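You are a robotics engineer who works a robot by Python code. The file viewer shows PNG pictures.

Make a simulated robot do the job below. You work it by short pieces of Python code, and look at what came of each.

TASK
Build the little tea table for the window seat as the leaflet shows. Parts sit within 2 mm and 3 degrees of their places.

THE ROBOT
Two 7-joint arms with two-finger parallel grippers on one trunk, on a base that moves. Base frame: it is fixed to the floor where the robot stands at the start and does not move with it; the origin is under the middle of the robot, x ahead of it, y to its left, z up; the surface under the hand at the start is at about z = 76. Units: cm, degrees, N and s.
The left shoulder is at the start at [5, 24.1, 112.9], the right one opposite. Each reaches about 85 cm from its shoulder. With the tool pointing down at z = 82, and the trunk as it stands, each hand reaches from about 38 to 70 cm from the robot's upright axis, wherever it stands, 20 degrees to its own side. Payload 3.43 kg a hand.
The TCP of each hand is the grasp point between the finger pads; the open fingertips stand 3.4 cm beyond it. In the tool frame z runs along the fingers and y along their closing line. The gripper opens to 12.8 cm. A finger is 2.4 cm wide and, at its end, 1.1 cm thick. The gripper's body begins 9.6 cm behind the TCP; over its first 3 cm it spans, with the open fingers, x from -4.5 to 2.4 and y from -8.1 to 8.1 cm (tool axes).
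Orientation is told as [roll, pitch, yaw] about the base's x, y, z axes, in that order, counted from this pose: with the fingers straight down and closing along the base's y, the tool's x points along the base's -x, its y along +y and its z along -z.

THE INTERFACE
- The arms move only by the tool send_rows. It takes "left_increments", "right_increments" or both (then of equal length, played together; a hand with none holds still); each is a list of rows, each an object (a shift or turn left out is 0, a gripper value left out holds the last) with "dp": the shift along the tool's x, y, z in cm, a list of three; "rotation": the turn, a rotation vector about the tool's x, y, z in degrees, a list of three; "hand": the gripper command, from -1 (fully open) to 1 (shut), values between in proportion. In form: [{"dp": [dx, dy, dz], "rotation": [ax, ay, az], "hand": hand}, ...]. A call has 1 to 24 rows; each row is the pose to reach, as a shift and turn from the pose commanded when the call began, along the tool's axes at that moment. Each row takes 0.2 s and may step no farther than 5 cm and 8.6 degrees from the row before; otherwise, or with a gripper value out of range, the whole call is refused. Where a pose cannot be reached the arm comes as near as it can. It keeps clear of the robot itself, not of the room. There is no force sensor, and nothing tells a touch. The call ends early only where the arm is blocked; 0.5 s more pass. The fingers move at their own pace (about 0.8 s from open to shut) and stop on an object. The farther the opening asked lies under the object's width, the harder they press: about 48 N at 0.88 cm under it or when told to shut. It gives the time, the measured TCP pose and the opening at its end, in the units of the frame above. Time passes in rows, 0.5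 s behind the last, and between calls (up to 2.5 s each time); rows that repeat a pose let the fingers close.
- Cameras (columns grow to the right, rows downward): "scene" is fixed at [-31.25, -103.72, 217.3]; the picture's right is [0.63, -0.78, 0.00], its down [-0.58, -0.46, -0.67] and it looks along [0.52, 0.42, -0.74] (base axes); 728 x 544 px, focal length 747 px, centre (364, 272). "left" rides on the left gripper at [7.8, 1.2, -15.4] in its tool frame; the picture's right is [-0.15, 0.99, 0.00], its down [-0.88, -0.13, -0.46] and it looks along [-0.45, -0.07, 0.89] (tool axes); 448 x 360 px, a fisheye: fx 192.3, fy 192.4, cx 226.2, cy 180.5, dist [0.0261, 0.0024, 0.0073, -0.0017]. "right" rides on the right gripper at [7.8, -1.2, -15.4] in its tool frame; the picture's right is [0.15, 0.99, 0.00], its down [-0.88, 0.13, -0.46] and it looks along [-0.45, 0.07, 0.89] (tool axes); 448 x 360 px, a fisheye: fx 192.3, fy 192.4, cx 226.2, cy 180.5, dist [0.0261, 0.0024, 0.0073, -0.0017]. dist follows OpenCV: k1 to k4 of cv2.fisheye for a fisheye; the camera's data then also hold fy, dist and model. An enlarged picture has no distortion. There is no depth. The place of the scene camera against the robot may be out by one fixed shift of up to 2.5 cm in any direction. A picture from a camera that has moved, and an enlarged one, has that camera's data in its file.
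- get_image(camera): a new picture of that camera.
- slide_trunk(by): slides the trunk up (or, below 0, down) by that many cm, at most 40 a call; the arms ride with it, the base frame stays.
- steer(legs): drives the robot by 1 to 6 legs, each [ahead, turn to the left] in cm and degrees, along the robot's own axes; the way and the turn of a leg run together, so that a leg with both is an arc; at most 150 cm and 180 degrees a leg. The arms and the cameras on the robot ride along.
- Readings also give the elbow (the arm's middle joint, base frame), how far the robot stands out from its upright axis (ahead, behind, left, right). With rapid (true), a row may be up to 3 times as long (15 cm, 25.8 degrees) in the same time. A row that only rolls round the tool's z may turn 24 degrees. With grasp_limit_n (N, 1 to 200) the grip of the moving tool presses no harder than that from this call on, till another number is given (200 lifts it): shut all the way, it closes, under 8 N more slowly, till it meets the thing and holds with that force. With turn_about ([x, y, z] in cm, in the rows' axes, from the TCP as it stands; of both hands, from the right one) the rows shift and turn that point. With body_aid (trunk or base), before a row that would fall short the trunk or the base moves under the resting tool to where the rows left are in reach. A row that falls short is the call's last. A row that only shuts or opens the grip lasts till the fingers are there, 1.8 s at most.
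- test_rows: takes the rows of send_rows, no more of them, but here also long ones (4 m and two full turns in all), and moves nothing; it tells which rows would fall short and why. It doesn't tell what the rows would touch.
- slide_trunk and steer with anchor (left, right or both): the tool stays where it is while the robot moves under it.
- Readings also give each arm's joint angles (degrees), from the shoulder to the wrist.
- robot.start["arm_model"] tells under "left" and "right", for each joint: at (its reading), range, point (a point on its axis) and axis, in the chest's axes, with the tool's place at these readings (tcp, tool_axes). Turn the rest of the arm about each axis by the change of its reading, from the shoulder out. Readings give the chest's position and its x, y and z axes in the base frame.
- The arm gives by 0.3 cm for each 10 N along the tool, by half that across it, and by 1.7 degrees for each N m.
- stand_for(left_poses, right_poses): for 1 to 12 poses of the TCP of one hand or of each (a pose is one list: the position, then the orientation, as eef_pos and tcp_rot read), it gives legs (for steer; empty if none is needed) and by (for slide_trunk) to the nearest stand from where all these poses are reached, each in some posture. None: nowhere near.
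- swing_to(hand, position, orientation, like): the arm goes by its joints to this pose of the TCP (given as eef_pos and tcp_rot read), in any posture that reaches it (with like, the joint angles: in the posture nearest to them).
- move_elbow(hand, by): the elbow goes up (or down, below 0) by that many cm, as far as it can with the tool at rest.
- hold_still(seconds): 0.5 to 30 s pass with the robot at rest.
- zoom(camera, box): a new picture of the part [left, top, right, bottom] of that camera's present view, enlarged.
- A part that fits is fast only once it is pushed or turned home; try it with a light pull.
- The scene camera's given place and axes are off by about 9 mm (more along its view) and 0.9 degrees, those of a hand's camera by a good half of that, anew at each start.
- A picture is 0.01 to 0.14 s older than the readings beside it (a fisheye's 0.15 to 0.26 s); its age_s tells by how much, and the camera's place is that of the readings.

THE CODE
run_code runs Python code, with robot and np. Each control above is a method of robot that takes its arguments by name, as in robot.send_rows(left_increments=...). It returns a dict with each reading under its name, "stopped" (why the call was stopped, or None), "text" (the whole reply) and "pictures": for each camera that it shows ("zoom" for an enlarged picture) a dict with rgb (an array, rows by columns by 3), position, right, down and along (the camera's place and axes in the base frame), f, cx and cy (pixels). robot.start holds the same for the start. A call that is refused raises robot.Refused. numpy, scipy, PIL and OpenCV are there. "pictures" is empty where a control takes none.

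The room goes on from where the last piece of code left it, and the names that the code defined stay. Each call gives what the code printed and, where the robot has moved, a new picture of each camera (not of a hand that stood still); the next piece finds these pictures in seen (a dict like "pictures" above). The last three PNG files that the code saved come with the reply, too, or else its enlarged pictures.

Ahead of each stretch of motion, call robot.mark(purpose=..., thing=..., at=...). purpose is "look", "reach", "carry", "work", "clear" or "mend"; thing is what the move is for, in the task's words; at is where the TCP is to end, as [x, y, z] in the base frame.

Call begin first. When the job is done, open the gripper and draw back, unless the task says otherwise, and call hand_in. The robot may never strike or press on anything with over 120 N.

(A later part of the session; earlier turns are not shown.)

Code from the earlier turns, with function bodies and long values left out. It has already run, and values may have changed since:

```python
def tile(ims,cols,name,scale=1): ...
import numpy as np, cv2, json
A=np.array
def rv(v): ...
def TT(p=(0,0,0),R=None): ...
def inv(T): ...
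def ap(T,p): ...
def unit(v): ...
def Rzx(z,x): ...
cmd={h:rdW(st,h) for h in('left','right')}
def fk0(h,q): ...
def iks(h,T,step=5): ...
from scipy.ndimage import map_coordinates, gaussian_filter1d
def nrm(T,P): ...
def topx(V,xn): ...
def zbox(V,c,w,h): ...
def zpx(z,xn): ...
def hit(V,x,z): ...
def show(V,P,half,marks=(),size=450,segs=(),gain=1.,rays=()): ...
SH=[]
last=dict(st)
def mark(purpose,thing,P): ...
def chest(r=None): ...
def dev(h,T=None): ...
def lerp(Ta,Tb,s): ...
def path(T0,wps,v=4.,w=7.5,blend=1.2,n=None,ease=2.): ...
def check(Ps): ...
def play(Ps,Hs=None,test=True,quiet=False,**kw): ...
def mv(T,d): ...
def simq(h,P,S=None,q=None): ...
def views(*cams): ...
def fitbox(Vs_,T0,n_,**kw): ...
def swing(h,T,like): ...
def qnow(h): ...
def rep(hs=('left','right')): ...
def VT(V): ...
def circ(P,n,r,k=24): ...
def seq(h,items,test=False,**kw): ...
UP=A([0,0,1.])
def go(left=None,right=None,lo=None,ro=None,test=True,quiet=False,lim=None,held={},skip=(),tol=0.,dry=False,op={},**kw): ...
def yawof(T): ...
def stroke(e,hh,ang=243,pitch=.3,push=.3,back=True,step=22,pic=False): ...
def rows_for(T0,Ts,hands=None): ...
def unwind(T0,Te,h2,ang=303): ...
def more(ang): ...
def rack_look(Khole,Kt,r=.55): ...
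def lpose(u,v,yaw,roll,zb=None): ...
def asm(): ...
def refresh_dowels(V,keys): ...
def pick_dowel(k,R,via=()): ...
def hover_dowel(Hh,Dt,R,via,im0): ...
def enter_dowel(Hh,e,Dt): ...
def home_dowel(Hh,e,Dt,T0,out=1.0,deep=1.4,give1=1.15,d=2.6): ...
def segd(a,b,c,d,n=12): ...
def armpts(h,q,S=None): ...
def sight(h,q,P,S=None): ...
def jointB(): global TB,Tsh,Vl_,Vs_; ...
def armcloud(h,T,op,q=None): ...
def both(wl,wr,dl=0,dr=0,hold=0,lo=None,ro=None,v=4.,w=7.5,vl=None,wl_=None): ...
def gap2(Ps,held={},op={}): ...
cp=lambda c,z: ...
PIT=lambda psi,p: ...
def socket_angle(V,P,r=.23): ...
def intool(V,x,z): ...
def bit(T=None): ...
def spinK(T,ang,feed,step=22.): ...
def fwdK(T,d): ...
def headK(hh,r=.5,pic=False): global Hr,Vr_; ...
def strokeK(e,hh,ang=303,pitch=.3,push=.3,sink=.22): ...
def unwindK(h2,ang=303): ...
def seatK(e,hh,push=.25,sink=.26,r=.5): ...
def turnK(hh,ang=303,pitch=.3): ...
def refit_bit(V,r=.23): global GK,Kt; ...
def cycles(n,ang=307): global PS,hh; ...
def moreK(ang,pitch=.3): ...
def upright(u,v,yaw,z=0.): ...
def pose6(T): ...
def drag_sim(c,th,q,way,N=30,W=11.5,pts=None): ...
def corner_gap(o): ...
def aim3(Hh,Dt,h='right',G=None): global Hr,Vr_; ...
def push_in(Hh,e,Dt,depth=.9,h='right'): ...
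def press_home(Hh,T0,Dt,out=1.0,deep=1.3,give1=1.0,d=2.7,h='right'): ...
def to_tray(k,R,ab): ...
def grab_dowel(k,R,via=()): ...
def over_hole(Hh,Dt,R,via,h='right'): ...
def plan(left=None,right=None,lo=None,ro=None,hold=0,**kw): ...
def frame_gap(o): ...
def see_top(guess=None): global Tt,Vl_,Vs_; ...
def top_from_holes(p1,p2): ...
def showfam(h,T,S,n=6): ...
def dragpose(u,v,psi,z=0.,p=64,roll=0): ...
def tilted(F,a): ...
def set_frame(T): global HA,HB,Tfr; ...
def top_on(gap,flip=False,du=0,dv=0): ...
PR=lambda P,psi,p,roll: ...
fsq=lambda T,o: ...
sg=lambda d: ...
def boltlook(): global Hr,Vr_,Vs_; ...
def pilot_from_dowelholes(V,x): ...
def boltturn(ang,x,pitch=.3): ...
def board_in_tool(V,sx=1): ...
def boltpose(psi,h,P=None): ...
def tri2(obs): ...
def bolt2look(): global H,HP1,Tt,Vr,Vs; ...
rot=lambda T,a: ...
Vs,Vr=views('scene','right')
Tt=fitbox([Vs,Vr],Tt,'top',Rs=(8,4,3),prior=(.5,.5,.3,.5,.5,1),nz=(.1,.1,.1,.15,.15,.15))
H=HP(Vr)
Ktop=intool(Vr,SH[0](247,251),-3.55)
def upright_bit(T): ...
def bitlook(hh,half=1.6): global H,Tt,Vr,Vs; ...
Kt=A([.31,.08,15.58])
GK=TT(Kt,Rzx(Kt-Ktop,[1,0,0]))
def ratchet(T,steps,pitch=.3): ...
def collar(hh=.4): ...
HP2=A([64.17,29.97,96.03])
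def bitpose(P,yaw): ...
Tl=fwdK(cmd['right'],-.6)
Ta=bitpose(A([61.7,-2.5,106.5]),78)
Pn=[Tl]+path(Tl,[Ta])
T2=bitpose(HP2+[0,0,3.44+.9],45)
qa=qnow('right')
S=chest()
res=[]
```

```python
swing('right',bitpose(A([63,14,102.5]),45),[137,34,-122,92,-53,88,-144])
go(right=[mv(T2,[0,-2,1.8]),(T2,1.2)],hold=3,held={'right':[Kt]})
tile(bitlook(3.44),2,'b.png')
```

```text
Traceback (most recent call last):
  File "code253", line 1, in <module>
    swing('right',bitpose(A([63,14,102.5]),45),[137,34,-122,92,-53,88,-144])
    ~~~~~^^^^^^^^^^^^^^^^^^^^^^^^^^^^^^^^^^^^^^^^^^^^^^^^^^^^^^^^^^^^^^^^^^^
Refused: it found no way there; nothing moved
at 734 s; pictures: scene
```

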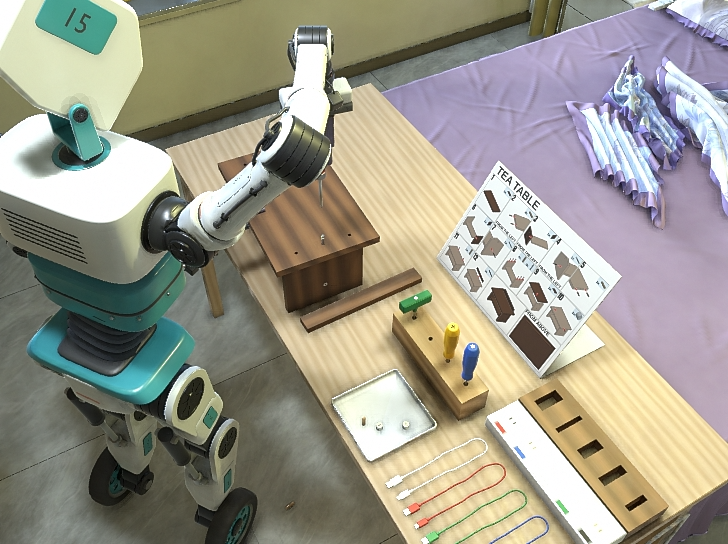

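```python
def jrows(h,qs,T_end=None,n=60):
    """Cartesian poses along a spline through the postures qs"""
    from scipy.interpolate import CubicSpline
    qs=A(qs,float);d=np.r_[0,np.cumsum(np.linalg.norm(np.diff(qs[:,:6],axis=0),axis=1))];d/=d[-1];cs=CubicSpline(d,qs,bc_type='natural')
    S=chest();Ts=[S@fk0(h,cs(s))[0] for s in np.linspace(0,1,n)]
    return Ts
qe=A([134,17,-123,70,-46,92,-149.])
for name,qs in dict(line=[qa,qe],a=[qa,[30,95,-20,110,-60,85,100],[90,80,-75,105,-65,85,-10],qe],b=[qa,[40,110,-25,112,-55,75,100],[95,85,-80,108,-65,85,-10],qe]).items():
    Ts=jrows('right',qs,n=24);tp_=A([ap(T,Kt) for T in Ts])
    print(name,tp_[::3].round(0).tolist(),'low',tp_[:,2].min().round(1));print(check({'right':Ts[1:]}))
```

```text
line [[62.0, -3.0, 107.0], [65.0, -4.0, 108.0], [66.0, -1.0, 106.0], [65.0, 6.0, 105.0], [61.0, 14.0, 105.0], [56.0, 21.0, 104.0], [54.0, 24.0, 103.0], [57.0, 23.0, 103.0]] low 102.3
['every row is in reach']
a [[62.0, -3.0, 107.0], [64.0, -4.0, 101.0], [63.0, -1.0, 95.0], [63.0, 3.0, 93.0], [65.0, 6.0, 95.0], [65.0, 10.0, 97.0], [64.0, 15.0, 100.0], [63.0, 19.0, 102.0]] low 93.2
['every row is in reach']
b [[62.0, -3.0, 107.0], [68.0, -4.0, 105.0], [70.0, -2.0, 102.0], [69.0, 1.0, 99.0], [67.0, 3.0, 97.0], [65.0, 7.0, 96.0], [63.0, 12.0, 98.0], [63.0, 17.0, 102.0]] low 96.1
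['every row is in reach']
at 734 s; pictures: scene
```

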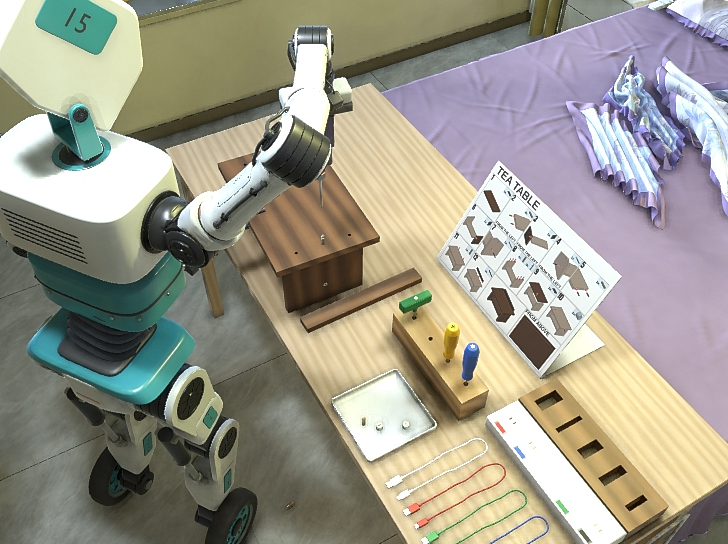

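```python
T2=bitpose(HP2+[0,0,3.44+.9],-85)
Q=iks('right',inv(chest())@bitpose(A([63.7,24,105.]),-85),3);Q=Q[(Q[:,1]<90)&(Q[:,5]>0)];qe=Q[Q[:,10].argmax(),:7];print(qe.round())
Ts=jrows('right',[qa,qe],n=9)
D0=cmd['right']@inv(Ts[0]);Ts=[lerp(D0,np.eye(4),i/8)@T for i,T in enumerate(Ts)]
W=Ts[1:-1]+[mv(T2,[0,-2,2.5]),(T2,1.2)]
Ps=go(right=W,hold=3,held={'right':[Kt]},dry=True,w=7.8);tp_=A([ap(T,Kt) for T in Ps['right']]);print(tp_[::3].round(0).tolist())
```

```text
[ 132.   14. -124.   66.  -45.   92.  -20.]
37 rows ['every row is in reach']
[[62.0, -3.0, 107.0], [65.0, -3.0, 107.0], [66.0, -0.0, 106.0], [65.0, 5.0, 105.0], [62.0, 12.0, 104.0], [59.0, 17.0, 104.0], [56.0, 22.0, 103.0], [54.0, 24.0, 102.0], [55.0, 25.0, 102.0], [60.0, 26.0, 102.0], [64.0, 28.0, 102.0], [64.0, 30.0, 100.0], [64.0, 30.0, 100.0]]
at 734 s; pictures: scene
```

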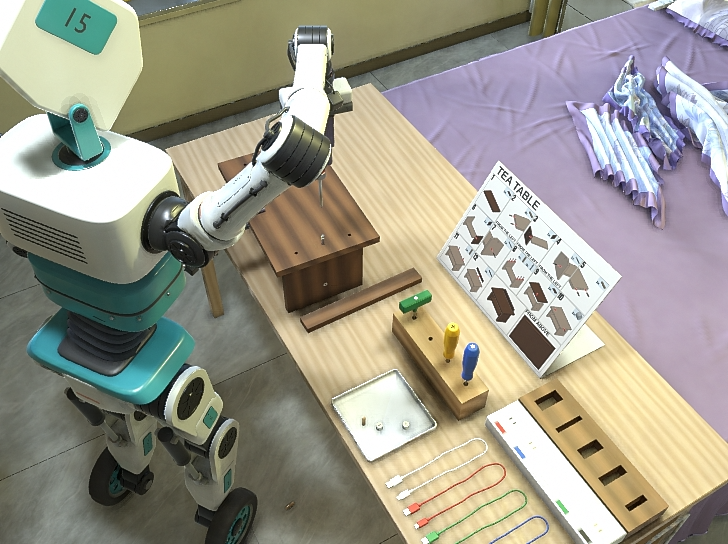

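```python
W=[]
for i,T in enumerate(Ts[1:-1],1):
    B=bit(T);U=bit(upright_bit(T));U=TT(B[:3,3],rv(np.degrees(np.arcsin(np.linalg.norm(np.cross(B[:3,2],[0,0,-1]))))*unit(np.cross(B[:3,2],[0,0,-1])))@B[:3,:3])
    k=[0,0,0,.05,.25,.5,.7,.85][i];Bn=lerp(B,U,k);Bn[:3,3]=[[0,0,0],B[:3,3],B[:3,3],[65.5,2.5,105],[64.5,8,104.5],[64,14,104],[64,20,103.5],[64,25,103]][i];W.append(Bn@inv(GK))
W+=[mv(T2,[0,-1.,1.8]),(T2,1.2)]
Ps=go(right=W,hold=3,held={'right':[Kt]},dry=True,w=7.8);tp_=A([ap(T,Kt) for T in Ps['right']]);print(tp_[::3].round(0).tolist())
```

```text
35 rows ['every row is in reach']
[[62.0, -3.0, 107.0], [65.0, -3.0, 107.0], [66.0, -1.0, 106.0], [65.0, 3.0, 105.0], [65.0, 7.0, 105.0], [64.0, 11.0, 104.0], [64.0, 15.0, 104.0], [64.0, 19.0, 104.0], [64.0, 23.0, 103.0], [64.0, 27.0, 103.0], [64.0, 30.0, 101.0], [64.0, 30.0, 100.0]]
at 734 s; pictures: scene
```

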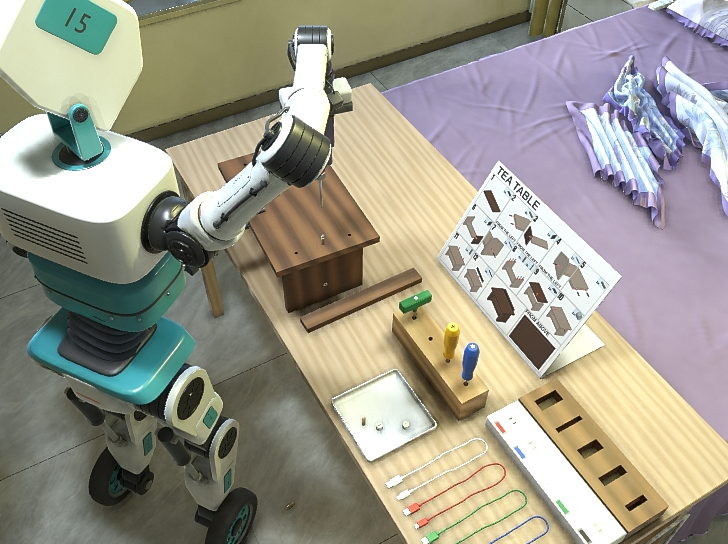

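```python
W_to_far=list(W)
go(right=W,hold=3,held={'right':[Kt]},w=7.8)
tile(bitlook(3.44),2,'b.png')
```

```text
R t 741.5 tip [ 64.18  29.77 112.55] dev [ 0.2  -0.05 -0.13  0.08  0.27 -0.3 ] cam  op 2.67 q [108, 9, -89, 53, -78, 104, -14]
t 741.5 bit from pilot [ 0.34 -0.25  4.28] pilot [64.01 30.05 96.03] dev [ 0.24 -0.18 -0.06  0.06  0.22 -0.38] left [-0.    0.19  0.06  0.11 -0.48 -0.1 ] q7 -14
at 741 s; pictures: scene, right, b.png
```

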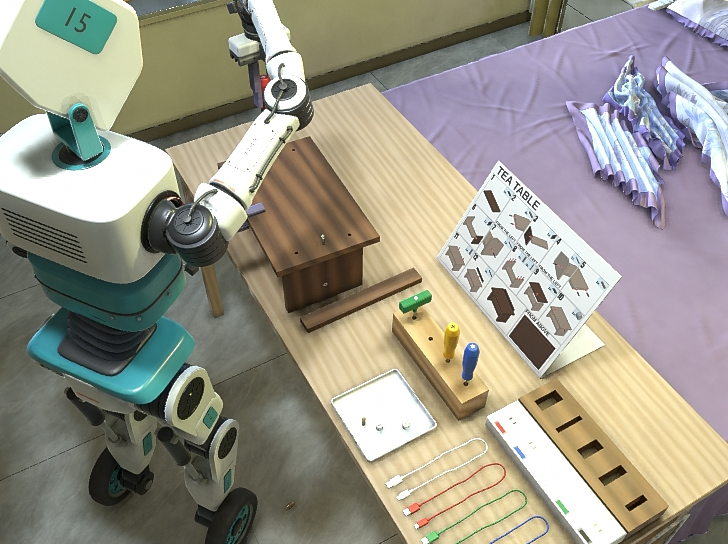

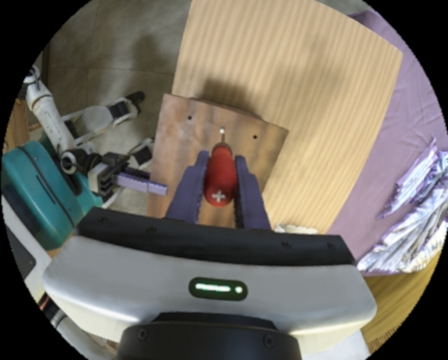

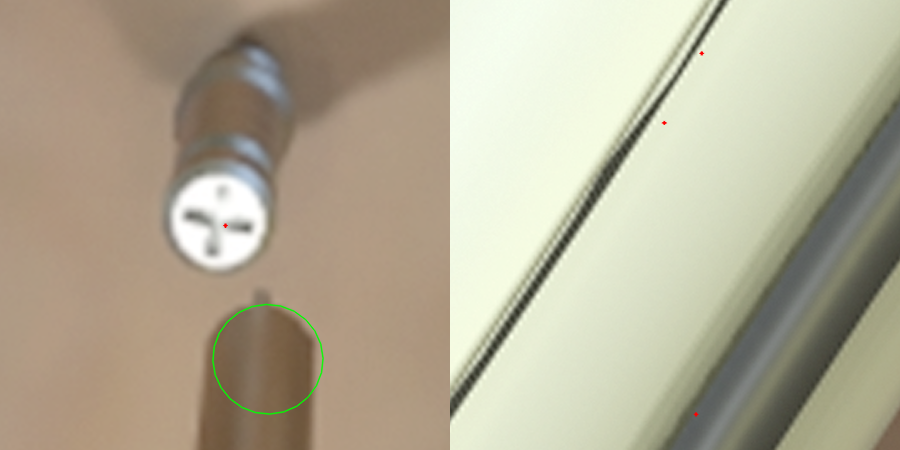

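```python
def setKt(x):
    global Kt,GK
    c=intool(Vr,x,14.68);a=(c-Ktop)/(c[2]-Ktop[2]);Kt=c+.9*a;GK=TT(Kt,Rzx(Kt-Ktop,[1,0,0]));print('Kt',Kt)
setKt(SH[0](260,358))
Phd=hit(Vr,SH[0](217,221),96.03+3.44);e=Phd-bit(H)[:3,3];print(Phd,e)
seq('right',[(mv(cmd['right'],[e[0],e[1],e[2]+.35]),3,None),(None,2,None)],quiet=True)
ims=bitlook(3.44);tile([ims[0]],1,'b.png')
```

```text
Kt [ 0.31  0.04 15.58]
[63.96 30.06 99.47] [-0.35  0.26 -0.85]
t 742.5 bit from pilot [-0.08 -0.01  3.74] pilot [64.   30.05 96.04] dev [ 0.21 -0.21 -0.1   0.07  0.28 -0.34] left [-0.01  0.18  0.06  0.11 -0.48 -0.1 ] q7 -13
at 743 s; pictures: scene, right, b.png
```

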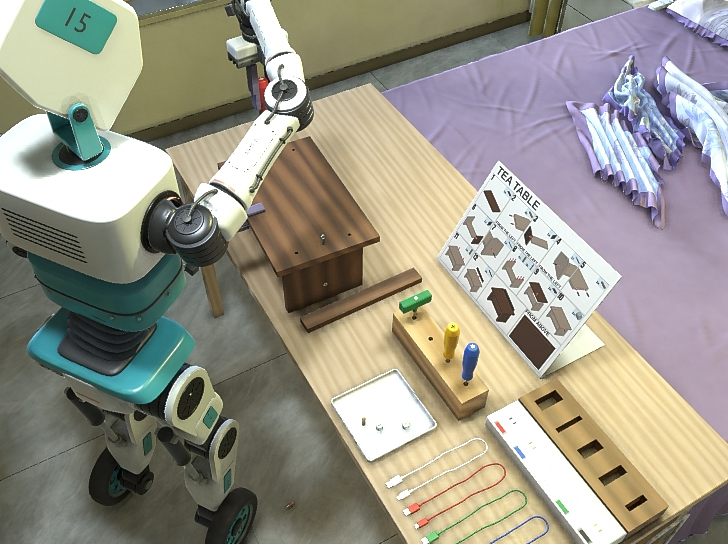

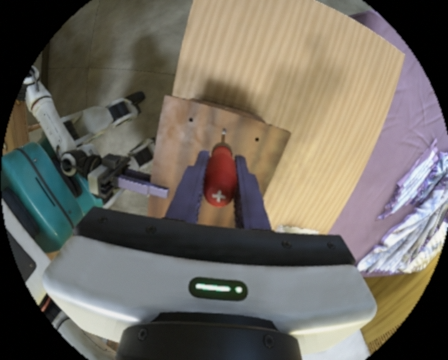

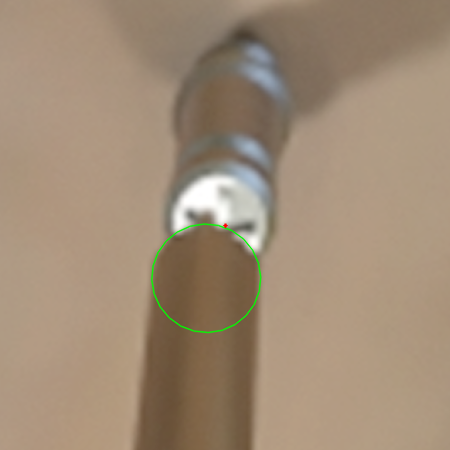

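```python
Phd=hit(Vr,SH[0](220,222),96.04+3.44);e=Phd-bit(H)[:3,3];print(e)
T0=mv(cmd['right'],[.7*e[0],.7*e[1],0]);mark('work','cam bolt',fwdK(T0,1.3))
seq('right',[(fwdK(T0,.15),1,None),(fwdK(T0,.9),3,None),(None,1,None)],quiet=True)
ims=bitlook(3.44);im0=ims[0];z=bit(H)[2,3]-ap(Tt,[16.57,0,-.9])[2]
tile([im0],1,'b.png')
```

```text
[ 0.05  0.02 -0.29]
t 743.6 bit from pilot [-0.05 -0.01  3.14] pilot [63.98 30.04 96.02] dev [ 0.15 -0.28  0.19  0.25  0.09 -0.39] left [-0.01  0.18  0.07  0.12 -0.38 -0.1 ] q7 -12
at 744 s; pictures: scene, right, b.png
```

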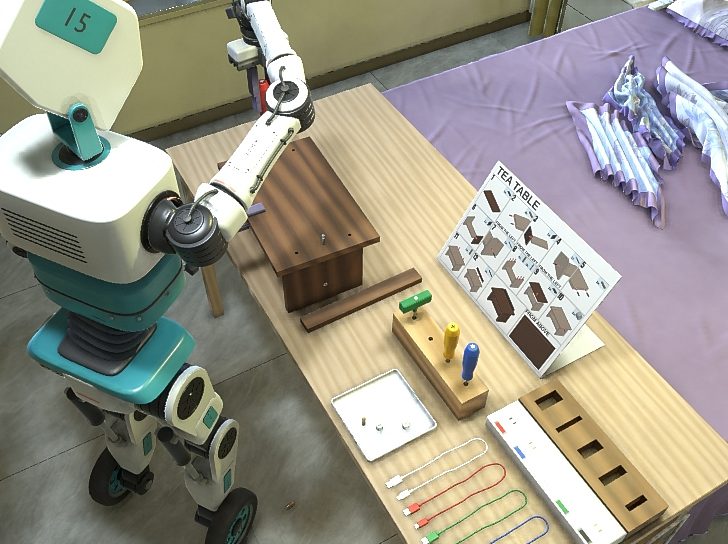

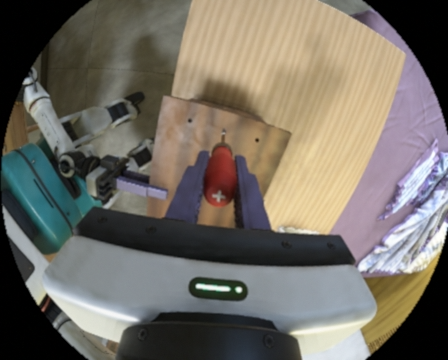

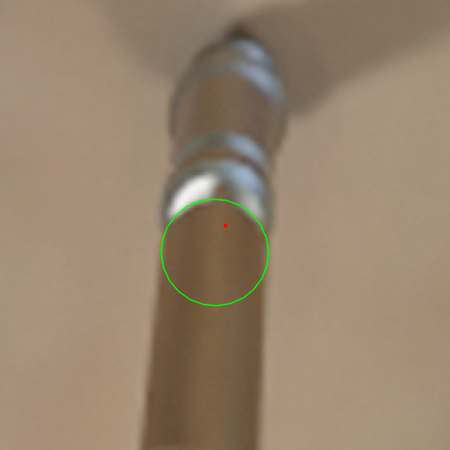

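```python
ratchet(fwdK(cmd['right'],.15),[165,-300,300],.27)
ims=bitlook(3.1);rep(['right'])
z=bit(H)[2,3]-ap(Tt,[16.57,0,-.9])[2]
if 2.65<z<2.95:
    ratchet(cmd['right'],[-300,300],.27);ims+=bitlook(2.85);rep(['right'])
tile(ims,4,'b.png')
```

```text
t 753.0 bit from pilot [-0.03  0.07  2.76] pilot [63.96 30.03 96.02] dev [ 0.2  -0.25  0.31  0.39  0.3   0.15] left [-0.07  0.07  0.16  0.13 -0.18 -0.1 ] q7 151
R t 753.0 tip [ 63.76  30.44 110.66] dev [ 0.15 -0.09  0.22  0.5   0.28  0.2 ] cam  op 2.67 q [112, 10, -100, 56, -68, 96, 151]
t 759.9 bit from pilot [-0.01  0.18  2.56] pilot [63.91 30.01 96.04] dev [ 0.22 -0.19  0.35  0.51  0.46  0.14] left [-0.09  0.04  0.16  0.13 -0.18 -0.1 ] q7 151
R t 759.9 tip [ 63.76  30.44 110.43] dev [ 0.1  -0.34  0.27  0.53  0.5   0.21] cam  op 2.67 q [110, 10, -98, 56, -70, 97, 151]
at 760 s; pictures: scene, right, b.png
```

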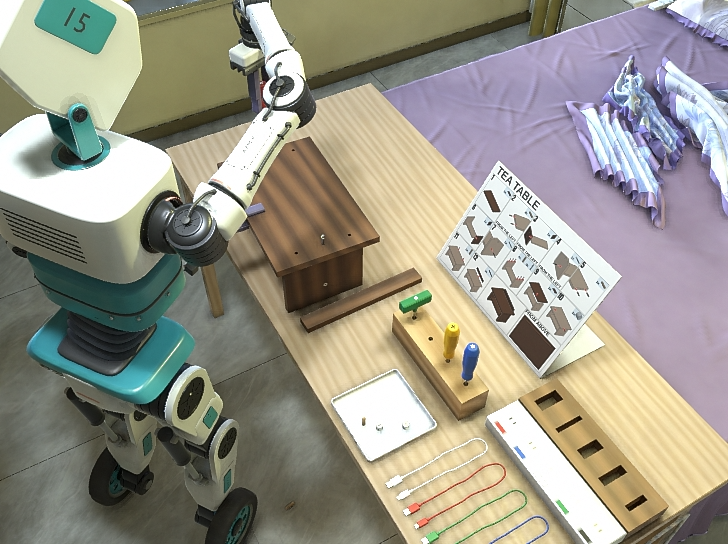

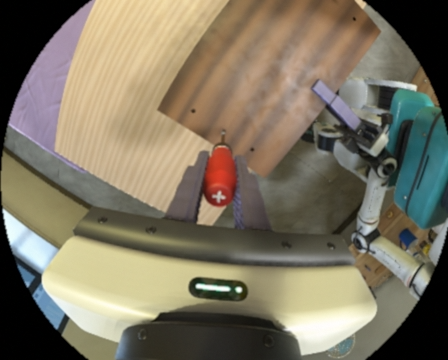

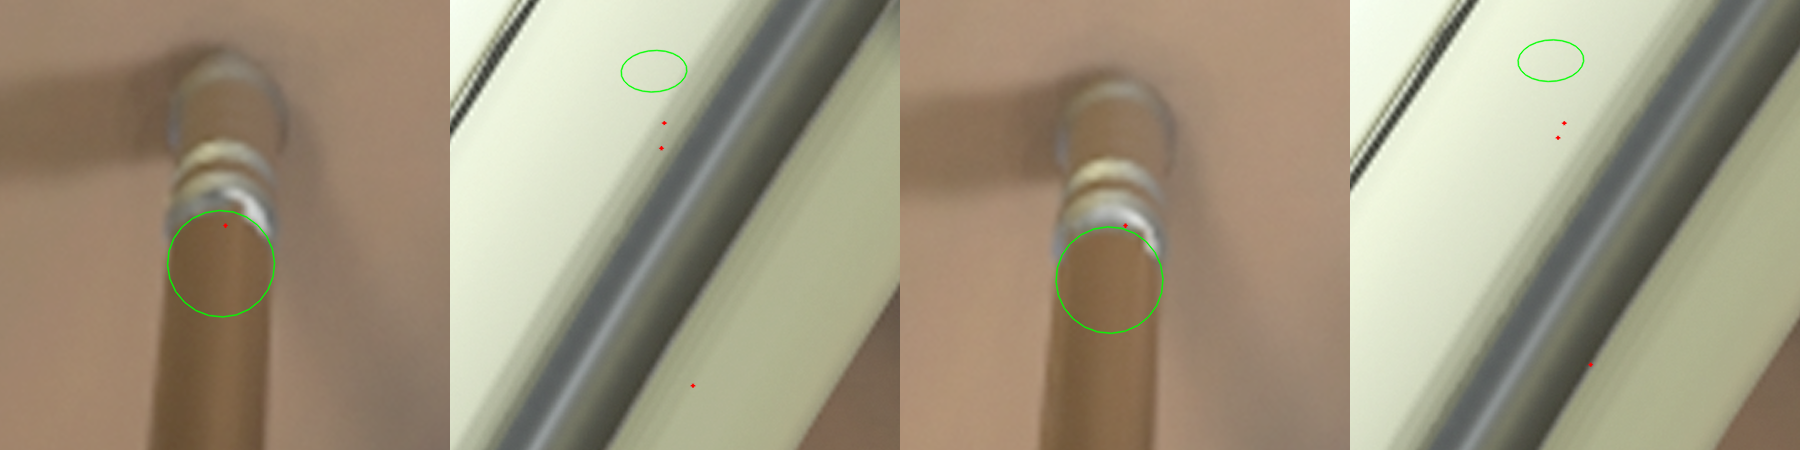

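```python
ratchet(cmd['right'],[-305,235],.27);ims=[bitlook(2.65)[0]];print(dev('right'))
for a in(30,25,20):
    if dev('right')[5]>.6:break
    P=spinK(cmd['right'],a,.02,12);play({'right':P+[P[-1]]},rapid=True,quiet=True)
    ims.append(bitlook(2.62)[0]);print(dev('right'),last['right_opening'])
tile(ims,4,'b.png')
```

```text
t 766.4 bit from pilot [-0.04  0.02  2.41] pilot [63.91 30.02 96.01] dev [ 0.12 -0.29  0.35  0.3   0.22  0.2 ] left [-0.08  0.08  0.05  0.13 -0.18 -0.1 ] q7 82
[ 0.01 -0.13  0.3   0.5   0.27  0.19]
t 767.6 bit from pilot [-0.06  0.02  2.44] pilot [63.92 30.02 96.01] dev [ 0.02 -0.28  0.39  0.3  -0.08  0.54] left [-0.07  0.07  0.05  0.13 -0.18 -0.1 ] q7 112
[ 0.02 -0.22  0.36  0.36 -0.1   0.6 ] 2.67
t 769.2 bit from pilot [-0.08  0.04  2.43] pilot [63.91 30.02 96.01] dev [ 0.05 -0.25  0.4   0.25  0.12  0.22] left [-0.07  0.07  0.05  0.13 -0.18 -0.1 ] q7 137
[-0.03 -0.17  0.33  0.31 -0.03  0.2 ] 2.67
t 770.3 bit from pilot [-0.01  0.06  2.38] pilot [63.91 30.01 96.02] dev [ 0.14 -0.25  0.39  0.28  0.21  0.74] left [-0.08  0.07  0.05  0.13 -0.18 -0.1 ] q7 156
[ 0.11 -0.16  0.33  0.29  0.37  0.61] 2.67
at 770 s; pictures: scene, right, b.png
```

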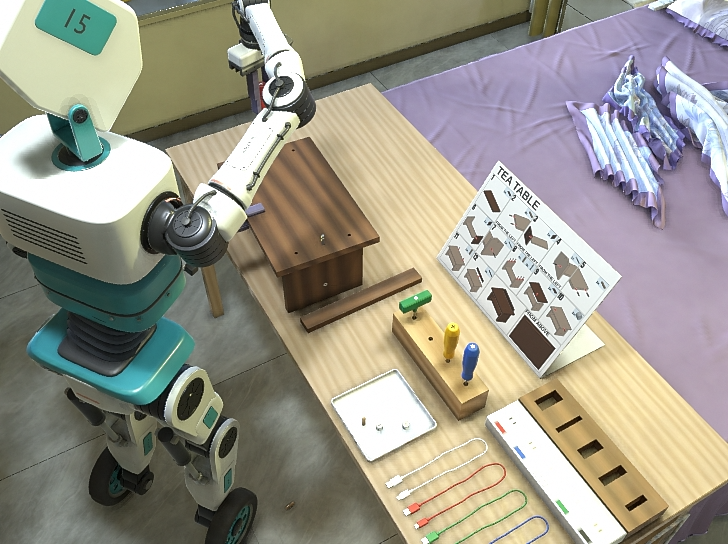

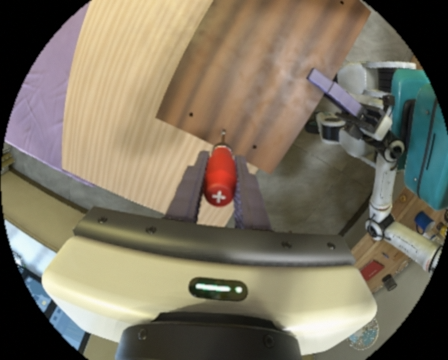

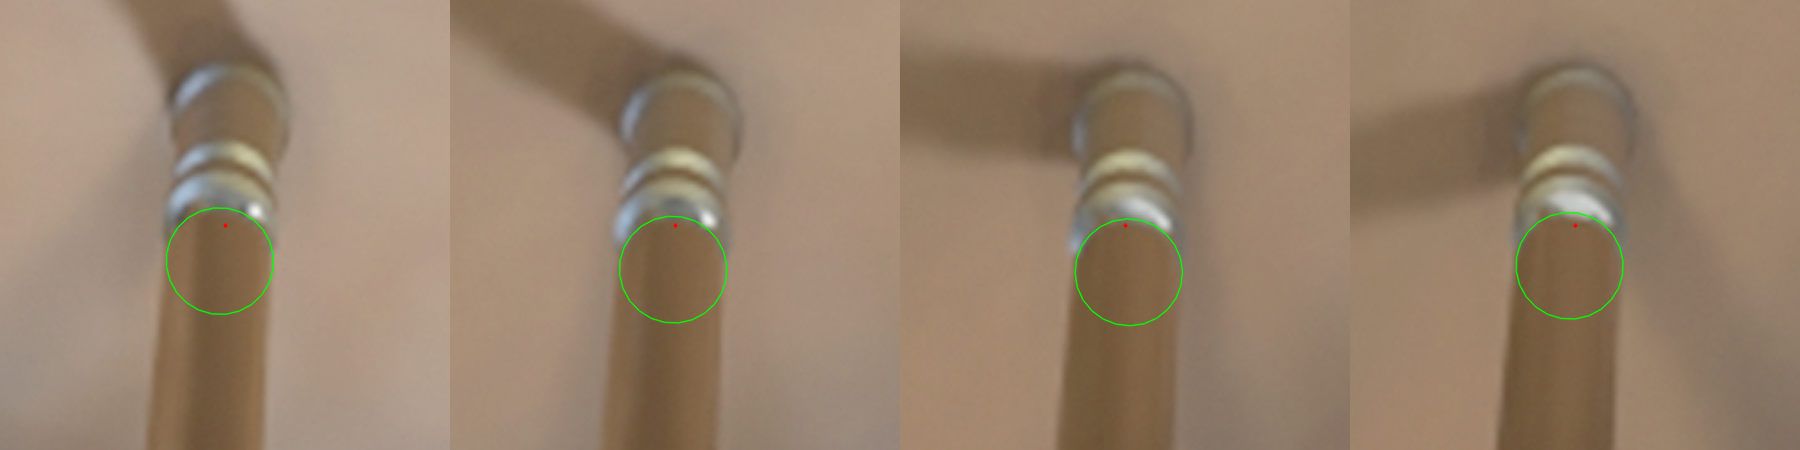

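```python
pre=spinK(cmd['right'],-140,0,22.5);ims=[]
for a in(40,22,22,22):
    P=spinK(pre[-1] if pre else cmd['right'],a,.02,11);play({'right':pre+P+[P[-1]]},rapid=True,quiet=True);pre=[]
    bitlook(2.62);print(dev('right'),last['right_opening']);ims.append(show(Vr,ap(H,Kt-[0,0,.6]),.7,size=400,gain=1.4))
    if dev('right')[5]>.72:break
tile(ims,4,'b.png')
```

```text
t 773.6 bit from pilot [-0.04 -0.02  2.4 ] pilot [63.9  30.02 96.  ] dev [ 0.12 -0.3   0.41  0.17  0.23  0.37] left [-0.08  0.05  0.05  0.13 -0.18 -0.1 ] q7 57
[ 0.14 -0.16  0.32  0.28  0.22  0.5 ] 2.67
t 774.6 bit from pilot [-0.04  0.01  2.34] pilot [63.89 29.97 96.04] dev [ 0.16 -0.3   0.4   0.17  0.42  1.03] left [-0.07  0.05  0.05  0.13 -0.18 -0.1 ] q7 79
[ 0.1  -0.21  0.4   0.08  0.18  0.4 ] 2.67
t 775.6 bit from pilot [-0.14  0.04  2.39] pilot [63.91 29.99 96.02] dev [ 0.08 -0.26  0.46  0.19  0.44  0.91] left [-0.07  0.05  0.04  0.13 -0.18 -0.1 ] q7 100
[ 0.11 -0.19  0.42  0.32  0.51  0.5 ] 2.67
t 776.7 bit from pilot [-0.04  0.05  2.34] pilot [63.9  29.99 96.02] dev [ 0.12 -0.27  0.43  0.25  0.27  0.83] left [-0.07  0.05  0.04  0.01 -0.48 -0.1 ] q7 122
[ 0.1  -0.04  0.42  0.05  0.24  0.5 ] 2.67
at 777 s; pictures: scene, right, b.png
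```

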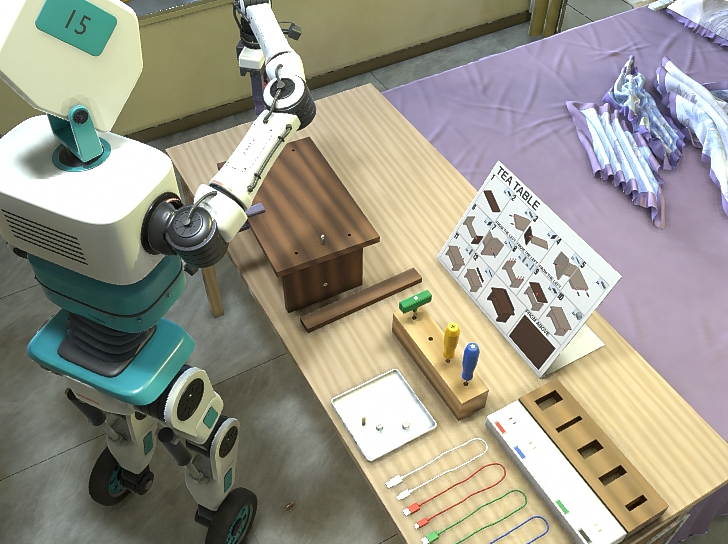

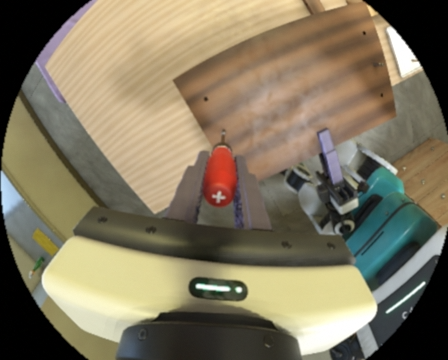

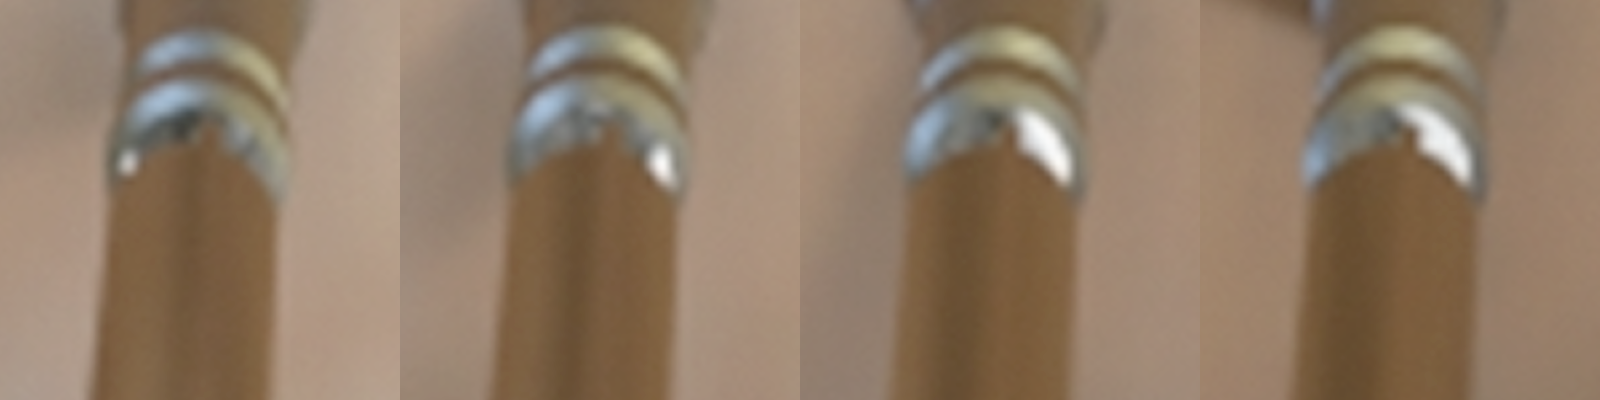

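```python
ims=ims[-1:]
for a in(20,20):
    P=spinK(cmd['right'],a,.01,10);play({'right':P+[P[-1]]},rapid=True,quiet=True)
    bitlook(2.62);print(dev('right'),last['right_opening']);ims.append(show(Vr,ap(H,Kt-[0,0,.6]),.7,size=400,gain=1.4))
    if dev('right')[5]>.72:break
tile(ims,3,'b.png')
```

```text
t 777.6 bit from pilot [-0.01  0.07  2.34] pilot [63.91 29.99 96.02] dev [ 0.2  -0.26  0.44  0.29  0.42  1.14] left [-0.06  0.05  0.05  0.12 -0.28 -0.2 ] q7 142
[ 0.24 -0.17  0.39  0.25  0.48  0.51] 2.67
t 778.6 bit from pilot [0.   0.06 2.31] pilot [63.91 29.98 96.02] dev [ 0.14 -0.32  0.42  0.46  0.17  0.98] left [-0.06  0.04  0.05  0.12 -0.28 -0.2 ] q7 162
[ 0.06 -0.23  0.33  0.44  0.36  0.51] 2.67
at 779 s; pictures: scene, right, b.png
```

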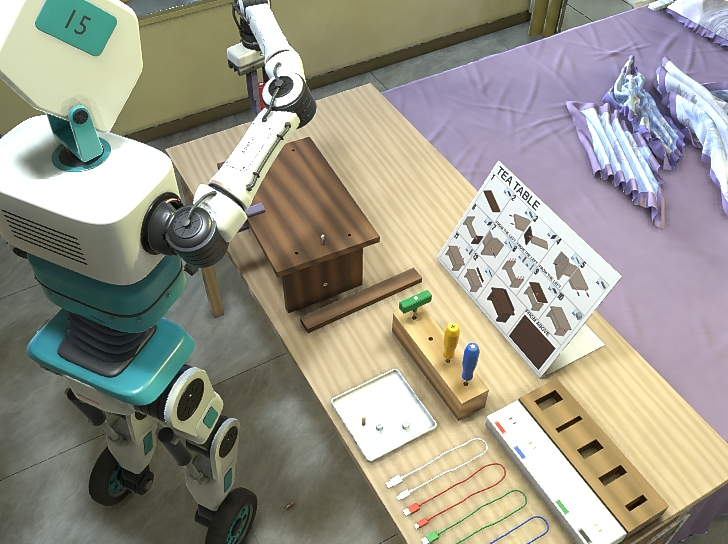

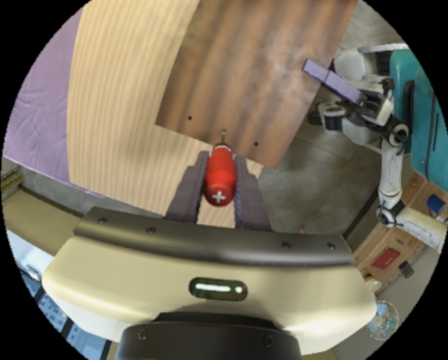

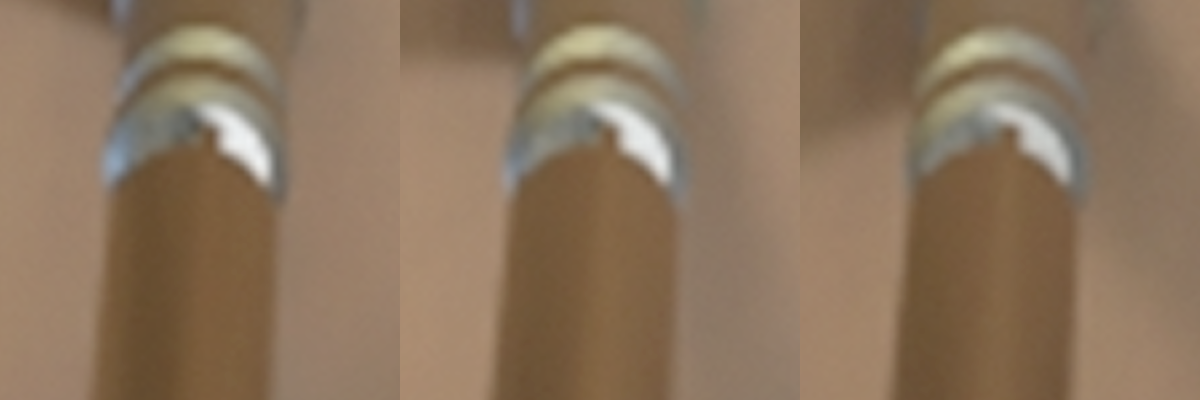

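```python
pre=spinK(cmd['right'],-100,0,22.5);ims=ims[-1:]
for a in(38,24,24):
    P=spinK(pre[-1] if pre else cmd['right'],a,.015,11);play({'right':pre+P+[P[-1]]*2},rapid=True,quiet=True);pre=[]
    bitlook(2.62);print(dev('right'),last['right_opening']);ims.append(show(Vr,ap(H,Kt-[0,0,.6]),.7,size=400,gain=1.4))
    if dev('right')[5]>.65 or dev('right')[2]>.47:break
tile(ims,4,'b.png')
```

```text
t 781.3 bit from pilot [-0.04  0.02  2.27] pilot [63.94 30.   96.03] dev [ 0.21 -0.25  0.4   0.11  0.43  0.71] left [-0.05  0.09  0.05  0.12 -0.28 -0.2 ] q7 100
[ 0.08 -0.24  0.37  0.13  0.57  0.5 ] 2.67
t 782.6 bit from pilot [-0.04  0.04  2.25] pilot [63.96 30.03 96.01] dev [ 0.13 -0.24  0.38  0.21  0.08  0.72] left [-0.04  0.1   0.05  0.12 -0.28 -0.2 ] q7 124
[ 0.08 -0.14  0.24  0.28  0.17  0.7 ] 2.67
at 783 s; pictures: scene, right, b.png
```

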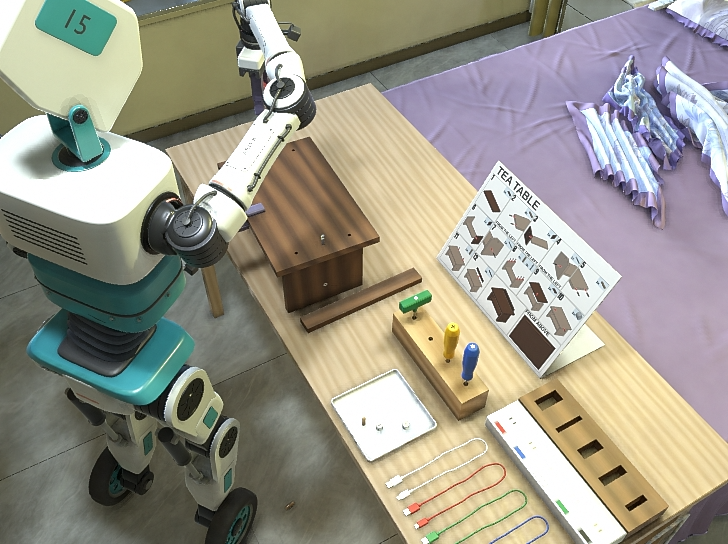

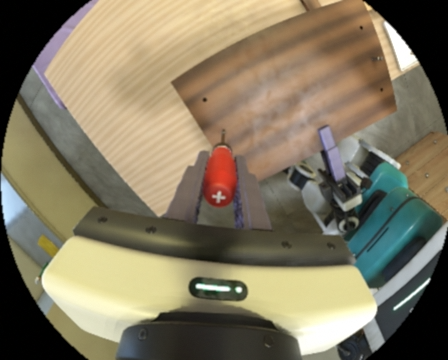

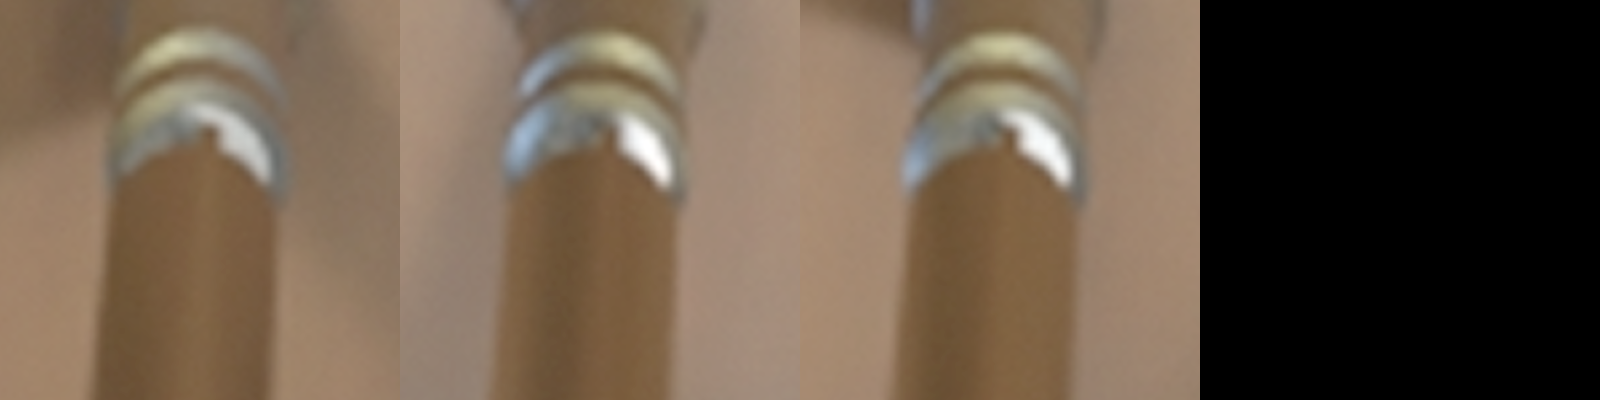

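```python
ims=ims[-1:]
P=spinK(cmd['right'],20,.01,10);play({'right':P+[P[-1]]*2},rapid=True,quiet=True)
bitlook(2.62);print(dev('right'),last['right_opening']);ims.append(show(Vr,ap(H,Kt-[0,0,.6]),.7,size=400,gain=1.4))
ims.append(show(Vr,ap(H,[0,0,-3.3]),2,size=400,marks=[ap(H,Ktop)]))
tile(ims,3,'b.png')
```

```text
t 783.7 bit from pilot [-0.03  0.03  2.28] pilot [63.97 30.02 96.01] dev [ 0.18 -0.29  0.42  0.36  0.2   0.61] left [-0.04  0.1   0.04  0.12 -0.28 -0.2 ] q7 144
[ 0.07 -0.24  0.33  0.5   0.25  0.5 ] 2.67
at 784 s; pictures: scene, right, b.png
```

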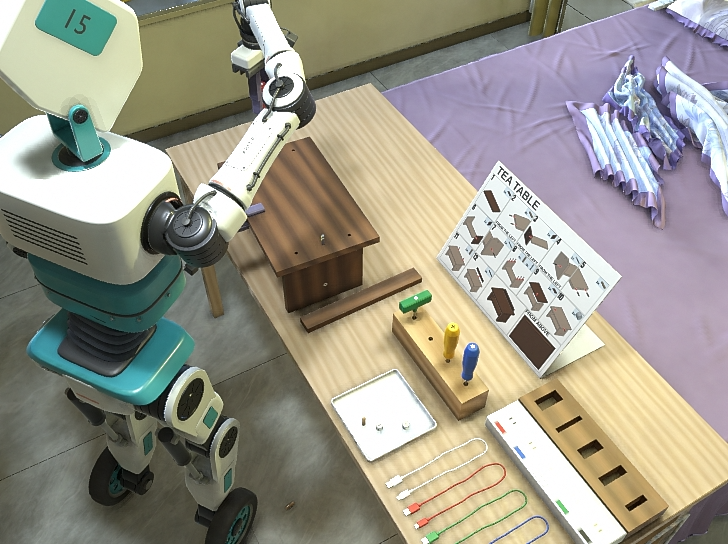

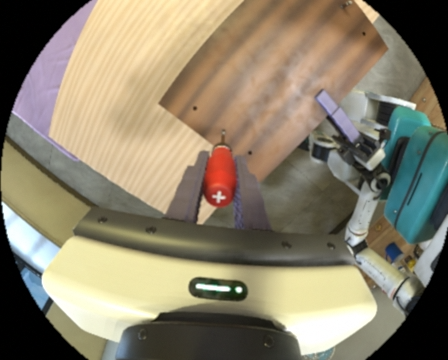

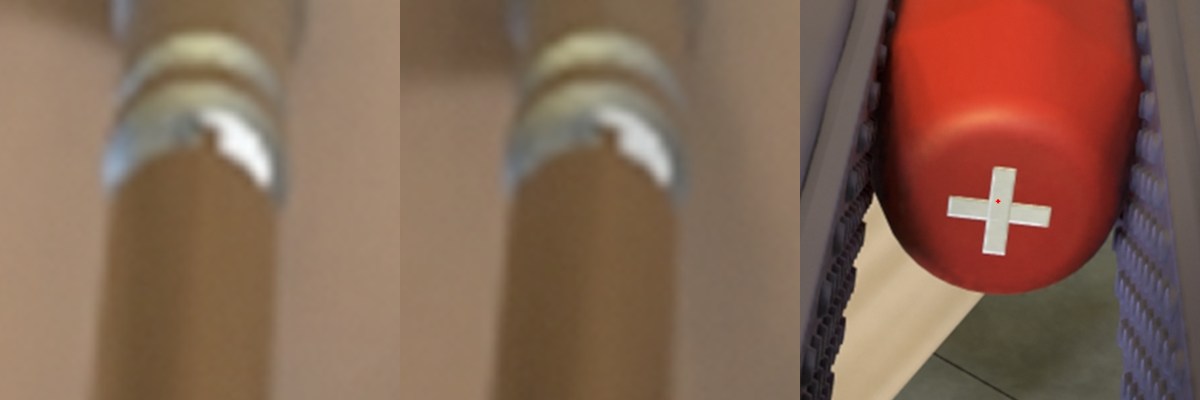

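```python
Q=iks('right',inv(chest())@cmd['right'],8);Q=Q[(Q[:,1]<90)&(Q[:,5]>0)]
for q in Q:print(q.round().astype(int).tolist(),round(sight('right',q,HP2+[0,0,.3]),1))
print(qnow('right'),last['right_elbow'] if 'right_elbow' in last else [k for k in last])
Vs,Vl=views('scene','left');print(VT(Vl)[:3,3])
tile([show(Vl,A([63.97,30.02,97.5]),4,size=500,gain=1.3,marks=[[63.97,30.02,96.03]]),show(Vs,A([63.97,30.02,97.5]),12,size=500,marks=[[63.97,30.02,96.03]])],2,'b.png')
```

```text
[129, -1, -141, 56, -29, 80, 131, 30, -22, 18, 6] 1.0
[126, 1, -134, 56, -36, 82, 134, 31, -23, 17, 13] 0.1
[123, 4, -127, 56, -43, 84, 137, 32, -25, 16, 20] -0.9
[120, 6, -120, 56, -51, 87, 139, 32, -26, 15, 27] -1.9
[117, 8, -112, 56, -58, 90, 142, 33, -26, 13, 25] -2.8
[113, 9, -105, 56, -65, 94, 143, 34, -27, 12, 21] -3.6
[110, 9, -97, 56, -72, 97, 145, 34, -27, 10, 18] -4.3
[106, 10, -89, 56, -79, 101, 146, 35, -27, 8, 14] -4.8
[102, 9, -82, 56, -85, 105, 146, 35, -27, 7, 10] -5.1
[98, 9, -74, 56, -92, 108, 147, 36, -27, 5, 7] -5.8
[95, 7, -66, 56, -100, 112, 146, 36, -26, 3, 3] -6.2
[110.6  10.1 -98.5  56.8 -69.8  96.3 144.2] [54.45, -20.4, 132.64]
[36.38  7.65 93.65]
at 784 s; pictures: b.png
```

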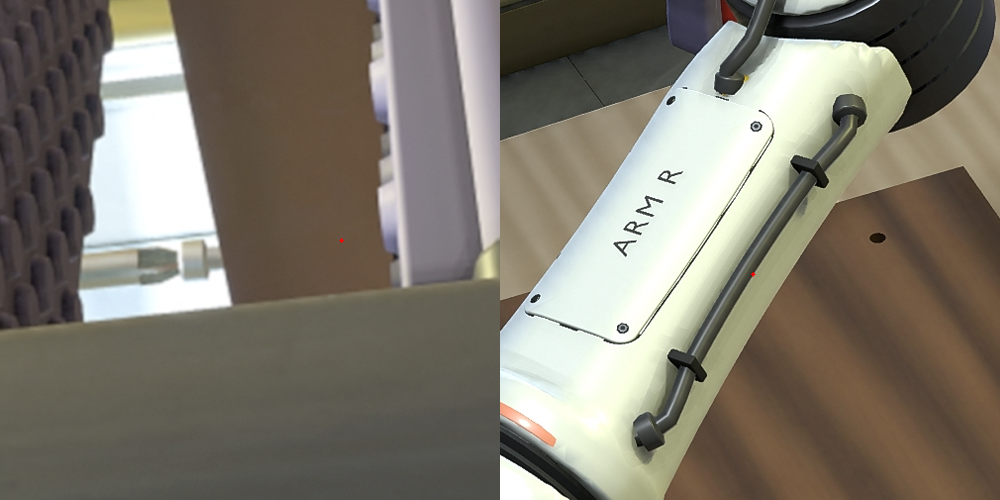

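```python
Vs,Vr,Vl=views('scene','right','left')
Tt=fitbox([Vs,Vr,Vl],Tt,'top',Rs=(6,3,2),prior=(.3,.3,.2,.5,.5,1),nz=(.1,.1,.1,.15,.15,.15),n=20)
ims=[]
for s in(1,-1):
    c=lambda h:ap(Tt,[s*16.57,0,-.9-h])
    ims.append(show(Vl,c(2.4),1.2,size=600,gain=1.0,segs=circ(c(2.6),UP,.33)+[(ap(Tt,[-20,sy*12.5,-.9]),ap(Tt,[20,sy*12.5,-.9])) for sy in(-1,1)]))
c=ap(Tt,[-16.57,0,-3.5]);ims.append(show(Vs,c,1.2,size=600,segs=circ(c,UP,.25)))
tile(ims,3,'b.png')
```

```text
fit [('scene', 61), ('right', 41), ('left', 19)] in 117 med 0.19 pos [62.79 13.48 95.13] d [-0.01 -0.01  0.01 -0.    0.01 -0.  ] sd [0.02 0.04 0.04 0.03 0.04 0.02] [ 0.04 -0.09 -0.1  -0.1   0.29 -0.23] [-0.02 -0.03  0.06  0.1  -0.05 -0.2 ]
at 784 s; pictures: b.png
```

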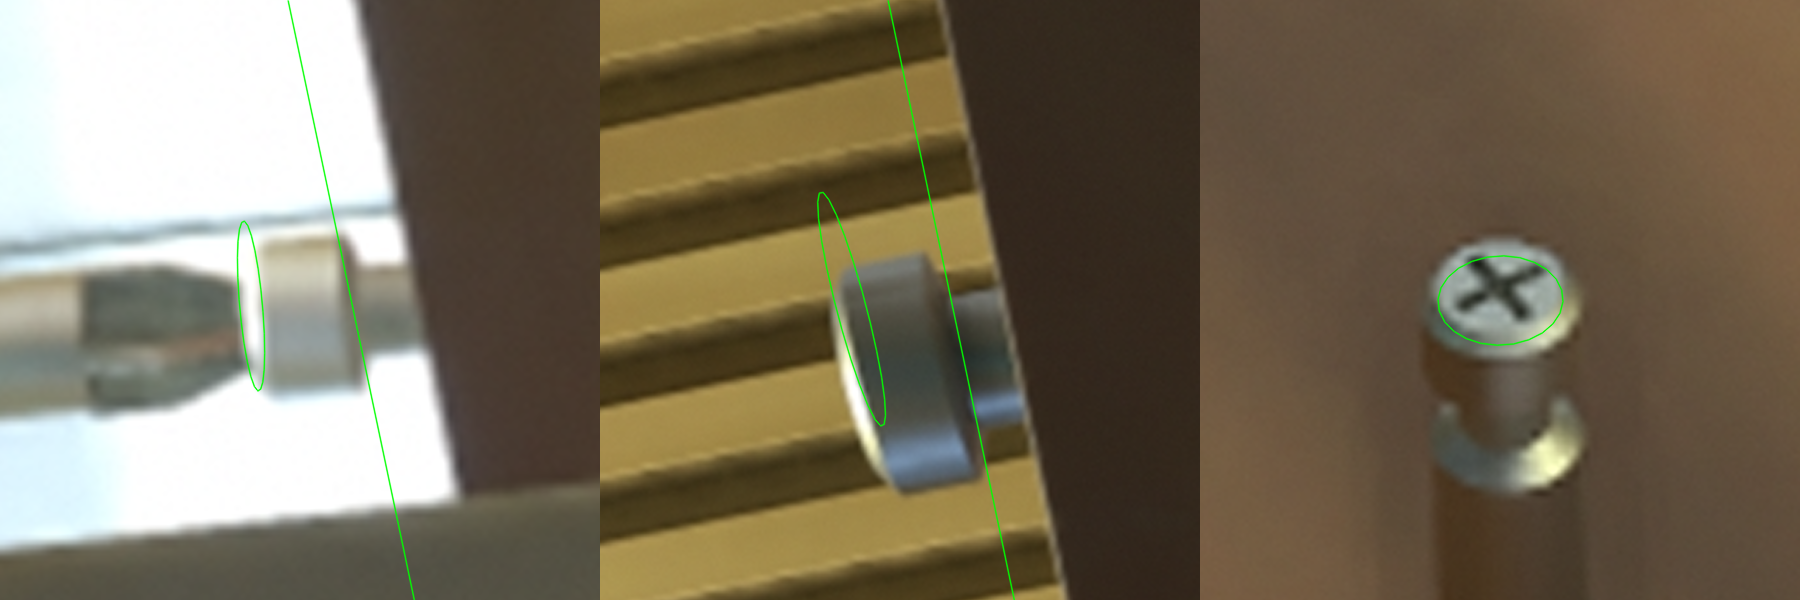

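```python
Pfar=ap(Tt,[16.57,0,-3.3]);xfar=nrm(VT(Vl),Pfar);cfar=topx(Vl,xfar)
def farpic():
    V,=views('left');z=zbox(V,cfar,30,30);c=zpx(z,xfar);k=250*ap(inv(VT(Vl)),Pfar)[2]/z['f']
    M=A([[k,0,300-k*c[0]],[0,k,300-k*c[1]]]);im=cv2.warpAffine(z['rgb'],M,(600,600),flags=cv2.INTER_CUBIC);g=im.astype(float).mean(2)
    def edge(rows,a,b):
        p=gaussian_filter1d(g[rows].mean(0),2,order=1)[a:b];w=np.clip(np.abs(p)-.5*np.abs(p).max(),0,None);return a+(w*np.arange(len(p))).sum()/w.sum()
    print('head underside',round(edge(slice(245,258),320,375),1),round(edge(slice(365,380),335,390),1),'board edge',round(edge(slice(40,160),330,420),1),round(edge(slice(400,470),410,480),1))
    return im
ims=[farpic()]
P=spinK(cmd['right'],20,.01,10);play({'right':P+[P[-1]]*2},rapid=True,quiet=True);print(dev('right'))
ims.append(farpic());tile(ims,2,'b.png')
```

```text
head underside 353.6 365.8 board edge 374.5 444.6
[ 0.04 -0.14  0.39  0.61 -0.04  0.4 ]
head underside 358.9 370.3 board edge 373.7 443.9
at 785 s; pictures: scene, right, b.png
```

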